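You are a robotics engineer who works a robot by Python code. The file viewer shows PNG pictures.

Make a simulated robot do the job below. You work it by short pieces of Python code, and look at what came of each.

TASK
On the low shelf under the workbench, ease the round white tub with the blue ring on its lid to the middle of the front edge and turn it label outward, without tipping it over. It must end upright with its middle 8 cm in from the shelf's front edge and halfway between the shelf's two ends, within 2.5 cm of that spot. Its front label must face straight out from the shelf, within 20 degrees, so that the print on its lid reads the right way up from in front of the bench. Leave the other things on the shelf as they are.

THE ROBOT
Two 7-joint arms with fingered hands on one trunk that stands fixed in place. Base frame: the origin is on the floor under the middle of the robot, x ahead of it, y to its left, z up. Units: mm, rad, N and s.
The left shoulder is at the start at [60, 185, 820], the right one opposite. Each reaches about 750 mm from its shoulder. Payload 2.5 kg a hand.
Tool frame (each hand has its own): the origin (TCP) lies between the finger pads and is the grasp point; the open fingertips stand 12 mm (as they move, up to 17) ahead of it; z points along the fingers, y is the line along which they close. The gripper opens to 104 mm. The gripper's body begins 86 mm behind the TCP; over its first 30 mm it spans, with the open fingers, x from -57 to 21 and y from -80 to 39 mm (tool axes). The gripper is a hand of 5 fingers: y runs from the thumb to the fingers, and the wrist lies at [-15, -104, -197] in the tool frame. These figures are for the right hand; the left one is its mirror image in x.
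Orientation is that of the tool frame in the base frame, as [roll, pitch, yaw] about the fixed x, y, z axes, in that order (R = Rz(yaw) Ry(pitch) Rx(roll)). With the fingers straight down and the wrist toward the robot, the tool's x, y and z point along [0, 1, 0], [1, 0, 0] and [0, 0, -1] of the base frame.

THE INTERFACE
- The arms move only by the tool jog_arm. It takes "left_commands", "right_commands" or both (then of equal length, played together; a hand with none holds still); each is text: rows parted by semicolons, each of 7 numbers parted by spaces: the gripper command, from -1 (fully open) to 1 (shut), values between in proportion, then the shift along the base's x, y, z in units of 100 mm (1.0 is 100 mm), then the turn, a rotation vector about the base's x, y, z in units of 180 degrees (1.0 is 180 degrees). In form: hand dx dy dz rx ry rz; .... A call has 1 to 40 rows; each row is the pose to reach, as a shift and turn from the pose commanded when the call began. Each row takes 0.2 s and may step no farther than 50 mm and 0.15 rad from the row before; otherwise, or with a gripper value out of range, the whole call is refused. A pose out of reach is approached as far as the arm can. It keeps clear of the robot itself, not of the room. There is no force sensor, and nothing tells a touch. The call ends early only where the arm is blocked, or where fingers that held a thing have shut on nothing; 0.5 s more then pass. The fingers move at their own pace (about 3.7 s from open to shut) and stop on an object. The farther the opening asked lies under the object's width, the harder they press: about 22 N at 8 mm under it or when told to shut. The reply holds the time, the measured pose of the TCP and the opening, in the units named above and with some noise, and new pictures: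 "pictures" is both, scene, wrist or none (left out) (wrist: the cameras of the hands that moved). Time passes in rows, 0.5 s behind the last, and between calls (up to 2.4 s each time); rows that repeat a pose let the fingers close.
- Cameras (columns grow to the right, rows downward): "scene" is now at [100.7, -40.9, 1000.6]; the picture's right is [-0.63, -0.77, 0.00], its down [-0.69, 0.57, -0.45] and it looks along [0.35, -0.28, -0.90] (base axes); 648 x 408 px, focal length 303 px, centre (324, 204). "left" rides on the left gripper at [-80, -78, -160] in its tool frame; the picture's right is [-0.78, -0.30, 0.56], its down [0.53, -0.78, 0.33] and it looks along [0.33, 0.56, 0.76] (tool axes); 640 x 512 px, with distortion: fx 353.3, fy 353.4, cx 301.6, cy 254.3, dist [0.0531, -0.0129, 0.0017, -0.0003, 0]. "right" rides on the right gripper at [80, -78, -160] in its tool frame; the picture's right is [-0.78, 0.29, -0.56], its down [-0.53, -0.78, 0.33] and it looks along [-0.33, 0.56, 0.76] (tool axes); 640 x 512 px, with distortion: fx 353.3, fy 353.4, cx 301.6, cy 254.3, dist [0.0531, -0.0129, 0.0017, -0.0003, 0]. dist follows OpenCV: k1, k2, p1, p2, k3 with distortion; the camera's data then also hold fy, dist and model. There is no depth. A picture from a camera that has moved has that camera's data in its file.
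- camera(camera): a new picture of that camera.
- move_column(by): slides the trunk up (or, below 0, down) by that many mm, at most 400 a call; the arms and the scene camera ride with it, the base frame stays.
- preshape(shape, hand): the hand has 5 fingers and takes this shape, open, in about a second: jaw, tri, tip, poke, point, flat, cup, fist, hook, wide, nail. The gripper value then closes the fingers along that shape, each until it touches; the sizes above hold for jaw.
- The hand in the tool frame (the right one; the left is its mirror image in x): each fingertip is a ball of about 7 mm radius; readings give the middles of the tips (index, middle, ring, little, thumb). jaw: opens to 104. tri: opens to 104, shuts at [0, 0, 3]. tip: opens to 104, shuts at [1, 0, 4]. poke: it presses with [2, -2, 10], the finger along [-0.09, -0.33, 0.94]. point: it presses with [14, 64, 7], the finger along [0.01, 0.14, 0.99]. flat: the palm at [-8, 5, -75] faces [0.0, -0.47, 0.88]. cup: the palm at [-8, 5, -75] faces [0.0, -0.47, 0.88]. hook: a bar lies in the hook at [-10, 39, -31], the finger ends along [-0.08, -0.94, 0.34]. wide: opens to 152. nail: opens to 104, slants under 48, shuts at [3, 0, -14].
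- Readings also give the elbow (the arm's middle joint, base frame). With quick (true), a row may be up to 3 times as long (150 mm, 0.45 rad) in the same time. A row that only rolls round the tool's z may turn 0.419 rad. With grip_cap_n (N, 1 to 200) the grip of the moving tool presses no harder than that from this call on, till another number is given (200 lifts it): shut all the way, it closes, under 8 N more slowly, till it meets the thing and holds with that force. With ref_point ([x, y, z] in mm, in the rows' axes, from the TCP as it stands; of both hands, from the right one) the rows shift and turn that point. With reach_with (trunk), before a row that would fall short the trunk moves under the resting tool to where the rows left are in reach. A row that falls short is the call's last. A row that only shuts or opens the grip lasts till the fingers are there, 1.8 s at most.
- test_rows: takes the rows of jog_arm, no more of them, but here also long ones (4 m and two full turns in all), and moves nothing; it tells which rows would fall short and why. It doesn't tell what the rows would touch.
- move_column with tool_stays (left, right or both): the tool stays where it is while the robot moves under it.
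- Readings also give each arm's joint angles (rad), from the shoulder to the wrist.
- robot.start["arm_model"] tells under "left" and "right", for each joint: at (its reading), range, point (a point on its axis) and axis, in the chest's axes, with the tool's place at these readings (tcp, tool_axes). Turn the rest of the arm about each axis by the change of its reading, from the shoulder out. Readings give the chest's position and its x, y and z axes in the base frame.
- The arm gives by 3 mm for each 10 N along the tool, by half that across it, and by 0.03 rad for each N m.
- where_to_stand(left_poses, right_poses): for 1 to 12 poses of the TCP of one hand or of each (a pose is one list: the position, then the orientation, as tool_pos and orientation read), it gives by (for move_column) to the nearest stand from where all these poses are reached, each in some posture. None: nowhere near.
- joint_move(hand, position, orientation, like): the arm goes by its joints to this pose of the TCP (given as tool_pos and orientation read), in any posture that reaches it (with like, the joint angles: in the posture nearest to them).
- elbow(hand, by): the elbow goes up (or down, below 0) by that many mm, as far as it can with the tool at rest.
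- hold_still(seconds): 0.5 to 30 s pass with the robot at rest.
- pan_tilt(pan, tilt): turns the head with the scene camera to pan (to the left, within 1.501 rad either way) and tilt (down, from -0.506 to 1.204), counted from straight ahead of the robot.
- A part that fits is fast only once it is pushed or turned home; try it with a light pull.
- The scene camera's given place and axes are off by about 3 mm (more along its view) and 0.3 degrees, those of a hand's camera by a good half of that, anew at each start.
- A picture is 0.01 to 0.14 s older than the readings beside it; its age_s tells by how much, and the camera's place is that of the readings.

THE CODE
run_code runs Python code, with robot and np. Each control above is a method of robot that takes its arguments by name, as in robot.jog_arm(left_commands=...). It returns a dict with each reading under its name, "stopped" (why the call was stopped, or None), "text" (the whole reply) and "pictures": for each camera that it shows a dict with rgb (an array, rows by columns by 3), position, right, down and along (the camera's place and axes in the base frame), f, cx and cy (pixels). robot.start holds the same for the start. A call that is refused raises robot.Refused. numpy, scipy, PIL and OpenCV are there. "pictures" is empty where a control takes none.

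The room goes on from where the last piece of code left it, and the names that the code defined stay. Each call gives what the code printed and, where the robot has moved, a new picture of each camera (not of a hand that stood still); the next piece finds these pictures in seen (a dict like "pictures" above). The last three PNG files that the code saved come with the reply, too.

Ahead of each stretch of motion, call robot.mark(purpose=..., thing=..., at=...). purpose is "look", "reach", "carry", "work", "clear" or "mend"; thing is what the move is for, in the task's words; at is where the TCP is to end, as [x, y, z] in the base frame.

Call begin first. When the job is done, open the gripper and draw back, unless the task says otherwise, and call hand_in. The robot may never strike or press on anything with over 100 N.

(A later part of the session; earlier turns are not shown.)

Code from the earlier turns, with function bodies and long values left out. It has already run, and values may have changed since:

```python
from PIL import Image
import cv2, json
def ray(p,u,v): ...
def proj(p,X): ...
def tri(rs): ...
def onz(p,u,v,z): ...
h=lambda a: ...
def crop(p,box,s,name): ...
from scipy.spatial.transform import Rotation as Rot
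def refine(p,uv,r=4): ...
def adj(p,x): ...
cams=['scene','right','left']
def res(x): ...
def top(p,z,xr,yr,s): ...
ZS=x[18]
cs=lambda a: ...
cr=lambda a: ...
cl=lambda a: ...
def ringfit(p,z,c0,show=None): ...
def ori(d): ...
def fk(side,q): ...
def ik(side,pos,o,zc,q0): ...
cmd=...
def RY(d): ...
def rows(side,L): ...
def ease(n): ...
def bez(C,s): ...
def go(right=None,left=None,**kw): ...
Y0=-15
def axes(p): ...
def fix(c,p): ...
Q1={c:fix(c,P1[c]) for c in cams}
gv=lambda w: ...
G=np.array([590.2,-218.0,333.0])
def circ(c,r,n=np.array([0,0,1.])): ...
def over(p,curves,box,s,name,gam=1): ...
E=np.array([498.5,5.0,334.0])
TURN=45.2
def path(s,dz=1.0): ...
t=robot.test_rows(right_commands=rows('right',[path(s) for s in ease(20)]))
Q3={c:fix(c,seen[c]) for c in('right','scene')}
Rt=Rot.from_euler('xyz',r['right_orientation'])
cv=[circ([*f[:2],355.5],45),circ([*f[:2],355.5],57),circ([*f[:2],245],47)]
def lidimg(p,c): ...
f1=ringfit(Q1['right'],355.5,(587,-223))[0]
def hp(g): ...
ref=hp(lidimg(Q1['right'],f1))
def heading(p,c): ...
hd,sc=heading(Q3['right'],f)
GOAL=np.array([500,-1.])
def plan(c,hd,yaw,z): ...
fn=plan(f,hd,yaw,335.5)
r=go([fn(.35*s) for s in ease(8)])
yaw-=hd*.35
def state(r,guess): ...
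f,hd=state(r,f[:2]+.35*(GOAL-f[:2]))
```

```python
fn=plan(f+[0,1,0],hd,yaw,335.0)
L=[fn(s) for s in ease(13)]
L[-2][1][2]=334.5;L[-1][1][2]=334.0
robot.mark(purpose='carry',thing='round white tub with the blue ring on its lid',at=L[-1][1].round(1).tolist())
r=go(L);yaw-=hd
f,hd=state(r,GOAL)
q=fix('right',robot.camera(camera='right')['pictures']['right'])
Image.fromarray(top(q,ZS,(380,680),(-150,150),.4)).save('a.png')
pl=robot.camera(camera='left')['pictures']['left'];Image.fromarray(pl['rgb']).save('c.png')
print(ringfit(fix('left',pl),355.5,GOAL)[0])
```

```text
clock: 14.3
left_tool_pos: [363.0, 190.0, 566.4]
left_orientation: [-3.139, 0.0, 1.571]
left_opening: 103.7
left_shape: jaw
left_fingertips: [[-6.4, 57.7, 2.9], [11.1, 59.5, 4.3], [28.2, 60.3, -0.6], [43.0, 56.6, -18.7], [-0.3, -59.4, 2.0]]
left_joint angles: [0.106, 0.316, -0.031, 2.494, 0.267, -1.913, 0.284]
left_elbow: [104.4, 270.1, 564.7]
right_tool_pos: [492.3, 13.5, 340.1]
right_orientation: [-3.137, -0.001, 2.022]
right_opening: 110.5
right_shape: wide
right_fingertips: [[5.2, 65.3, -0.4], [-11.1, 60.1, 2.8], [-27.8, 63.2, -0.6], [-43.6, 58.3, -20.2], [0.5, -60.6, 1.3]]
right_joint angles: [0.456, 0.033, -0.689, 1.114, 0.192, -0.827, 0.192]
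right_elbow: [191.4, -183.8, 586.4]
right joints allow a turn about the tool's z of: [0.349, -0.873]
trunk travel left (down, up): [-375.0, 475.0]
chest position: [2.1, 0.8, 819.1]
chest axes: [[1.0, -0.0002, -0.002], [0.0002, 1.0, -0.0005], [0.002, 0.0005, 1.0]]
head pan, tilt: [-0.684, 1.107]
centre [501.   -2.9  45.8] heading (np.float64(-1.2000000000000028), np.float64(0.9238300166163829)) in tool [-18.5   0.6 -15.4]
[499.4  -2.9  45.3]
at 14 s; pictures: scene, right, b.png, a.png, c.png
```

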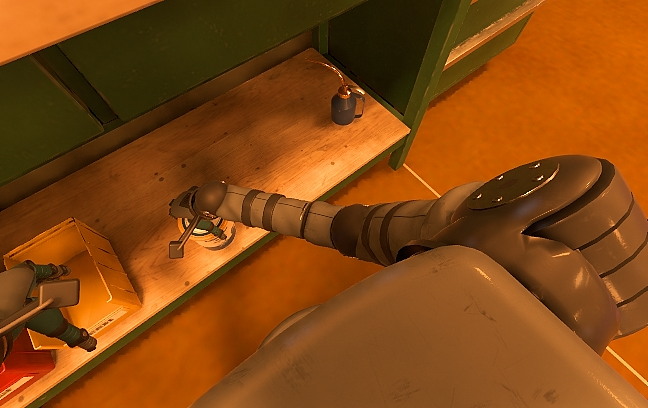

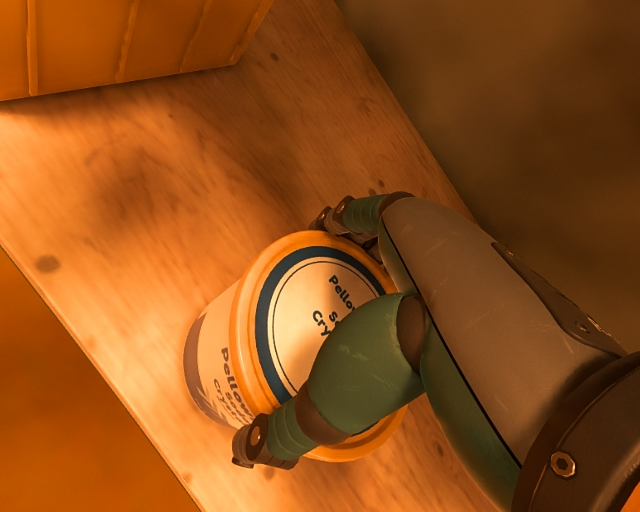

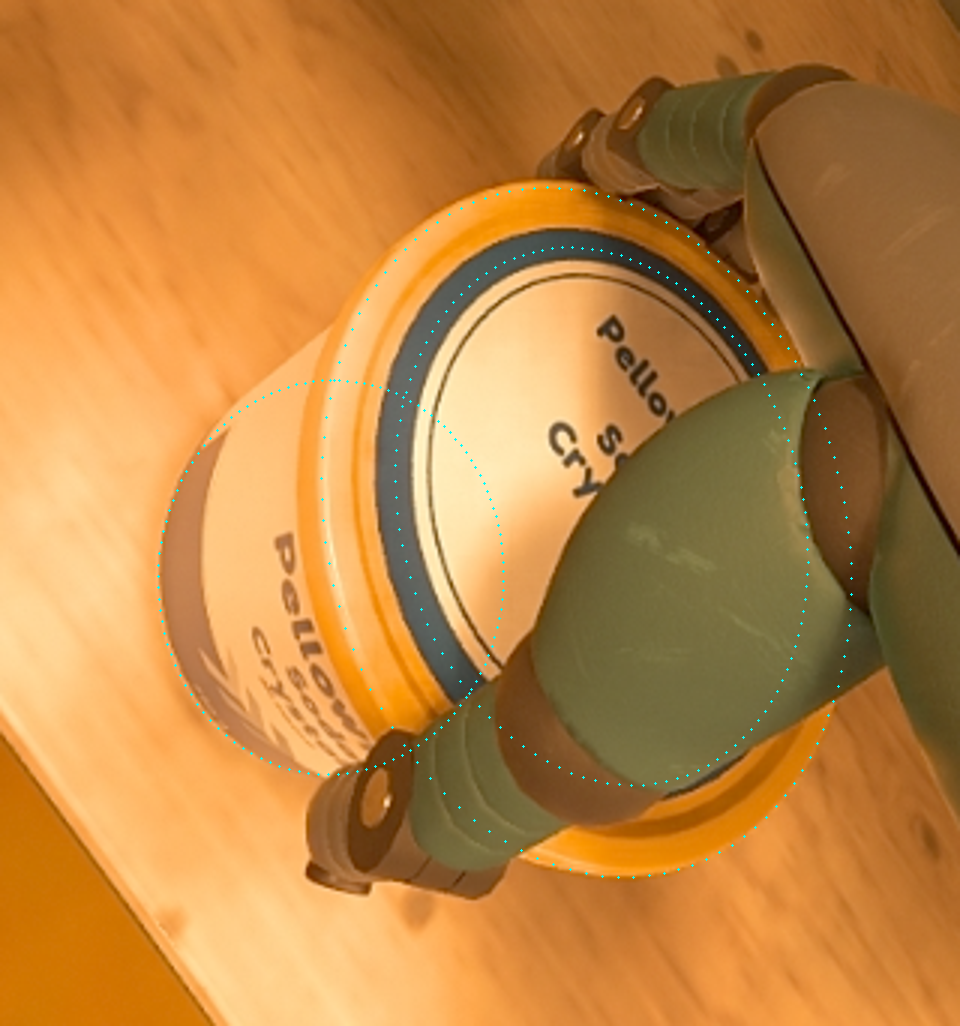

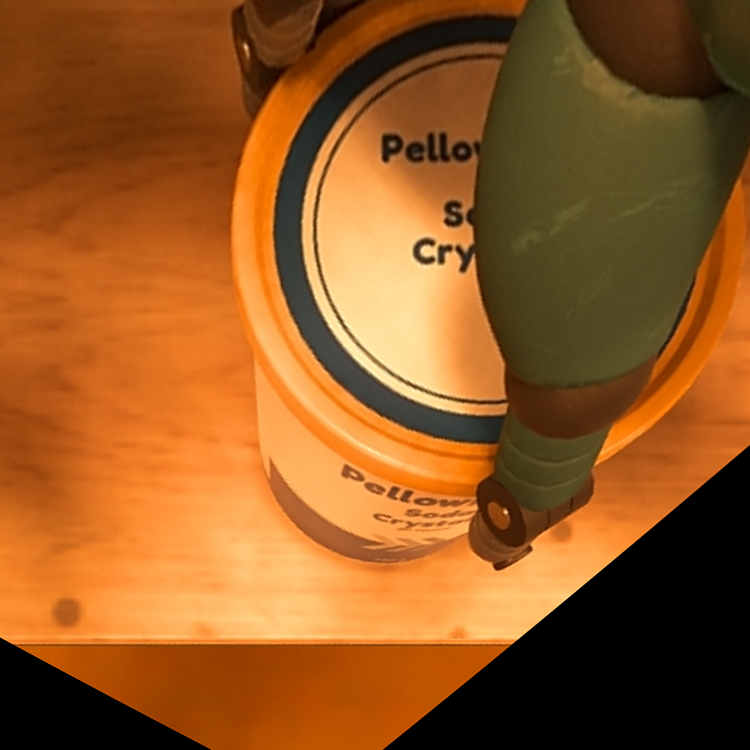

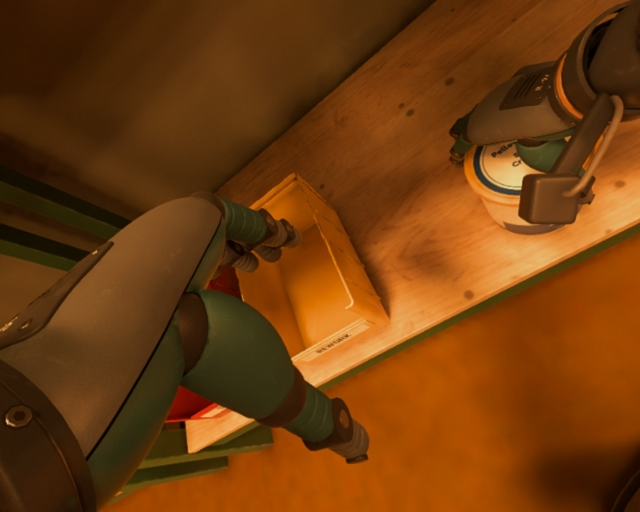

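```python
p0=cmd['right'][0].copy();end=np.array([365,-130,470.])
C=[p0,p0+[0,0,70],p0+[0,0,125],end]
L=[(-1,p0,RY(yaw))]+[(-1,bez(C,s),RY(yaw-(yaw-10)*s**3)) for s in ease(13)]
t=robot.test_rows(right_commands=rows('right',L));print(t['text'])
print(max(np.linalg.norm(a[1]-b[1]) for a,b in zip(L,L[1:])))
if 'every row is in reach' in t['text']:
    robot.mark(purpose='clear',thing='round white tub with the blue ring on its lid',at=end.tolist())
    r=go(L)
    ims=[]
    for c in cams:
        q=fix(c,robot.camera(camera=c)['pictures'][c])
        try:
            ff=ringfit(q,355.5,GOAL)[0];print(c,ff,heading(q,ff))
        except Exception as e:print(c,e)
        ims.append(top(q,ZS,(380,720),(-150,150),.6))
    Image.fromarray(np.hstack(ims)).save('a.png');Image.fromarray(q['rgb']).save('c.png')
```

```text
every row is in reach
right fingertips at the last pose, as now bent (base frame): [[427.0, -113.0, 472.0], [425.0, -129.0, 469.0], [431.0, -146.0, 473.0], [429.0, -161.0, 492.0], [305.0, -139.0, 471.0]]
35.824213329930025
clock: 18.8
left_tool_pos: [363.1, 189.7, 566.4]
left_orientation: [-3.139, -0.002, 1.57]
left_opening: 103.7
left_shape: jaw
left_fingertips: [[-6.4, 57.7, 2.9], [11.1, 59.5, 4.3], [28.2, 60.3, -0.6], [43.0, 56.6, -18.7], [-0.3, -59.4, 2.0]]
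left_joint angles: [0.11, 0.316, -0.031, 2.494, 0.269, -1.918, 0.284]
left_elbow: [108.8, 269.0, 569.6]
right_tool_pos: [365.3, -128.0, 474.5]
right_orientation: [-3.139, 0.002, 1.744]
right_opening: 151.8
right_shape: wide
right_fingertips: [[6.2, 81.9, -14.9], [-11.1, 82.5, -12.7], [-27.0, 84.1, -17.4], [-46.4, 77.2, -37.8], [-0.4, -83.1, -15.1]]
right_joint angles: [0.061, 0.613, -0.524, 2.292, 0.22, -1.417, 0.611]
right_elbow: [89.7, -333.2, 594.0]
right joints allow a turn about the tool's z of: [1.222, -4.189]
trunk travel left (down, up): [-375.0, 475.0]
chest position: [2.7, 0.9, 819.8]
chest axes: [[1.0, 0.0, -0.0022], [0.0, 1.0, 0.0001], [0.0022, -0.0001, 1.0]]
head pan, tilt: [-0.684, 1.107]
scene [501.5  -1.4  45.2] (np.float64(0.29999999999999716), np.float64(0.838203394018689))
right [500.3  -1.1  44.7] (np.float64(-0.20000000000000284), np.float64(0.9333612617131598))
left [499.4  -1.9  44.8] (np.float64(0.29999999999999716), np.float64(0.9683098133132679))
at 19 s; pictures: scene, right, a.png, c.png
```

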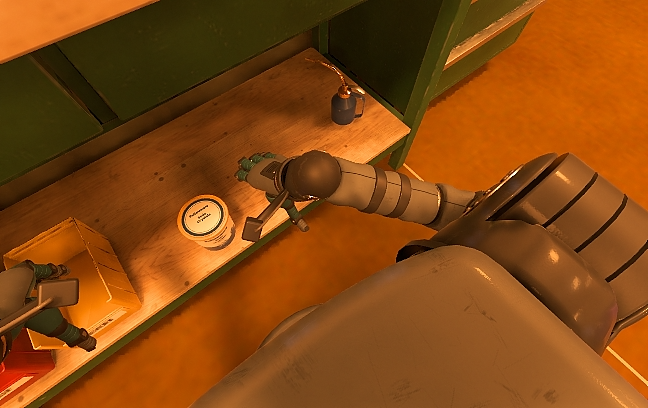

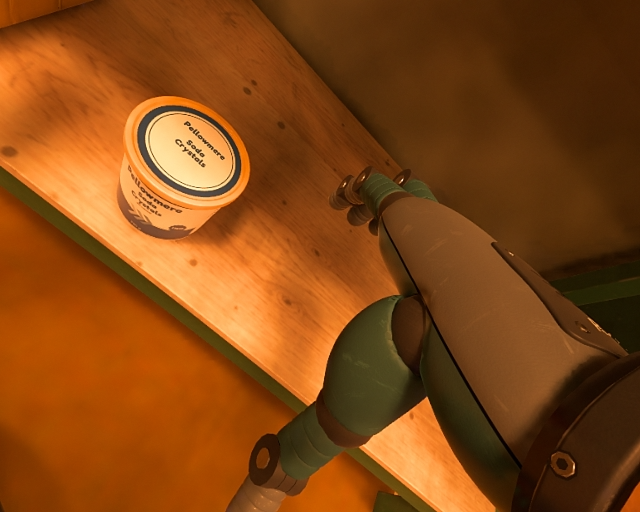

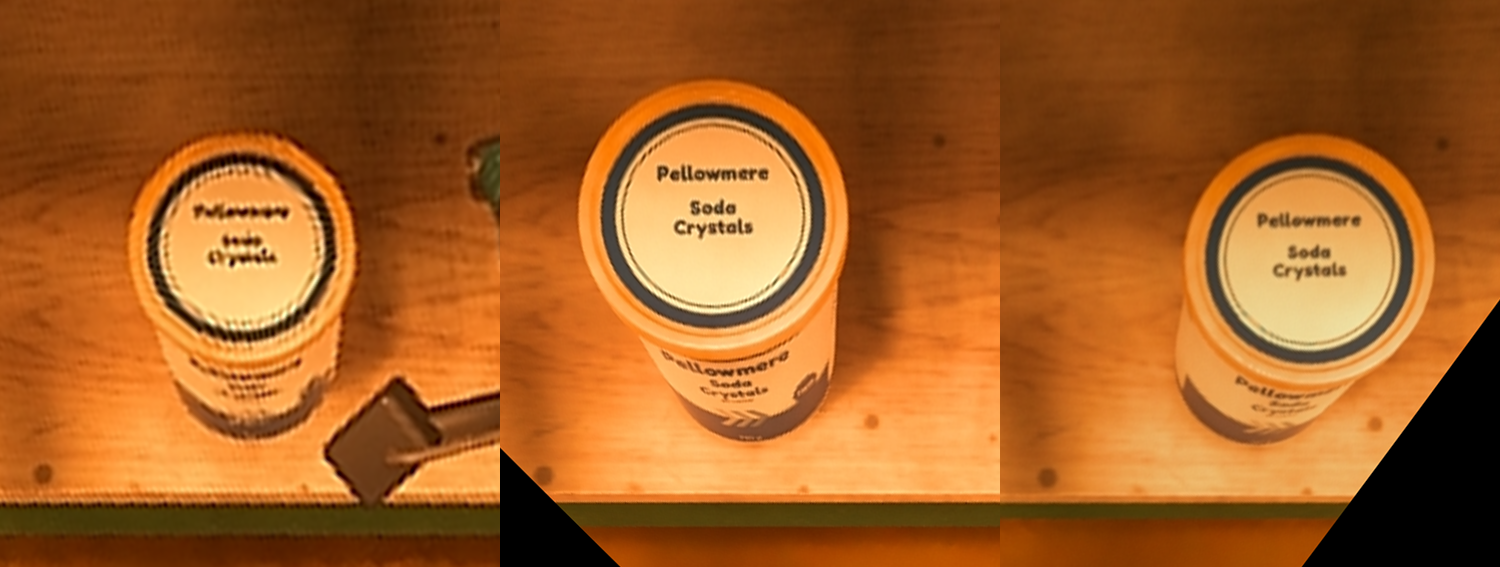

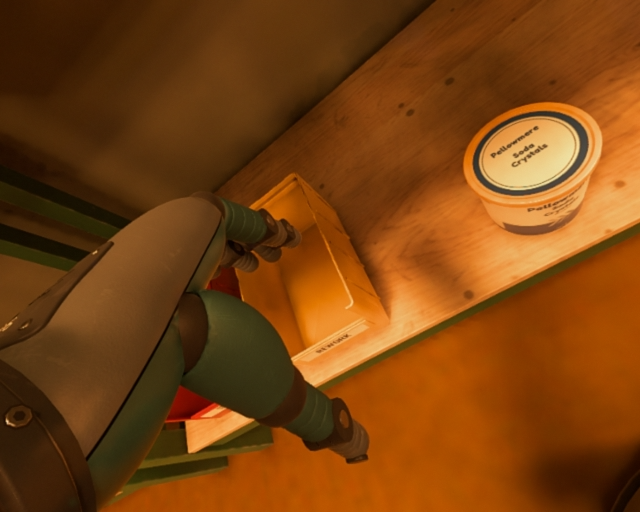

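Request:
hand_in()

```text
Handed in.
```

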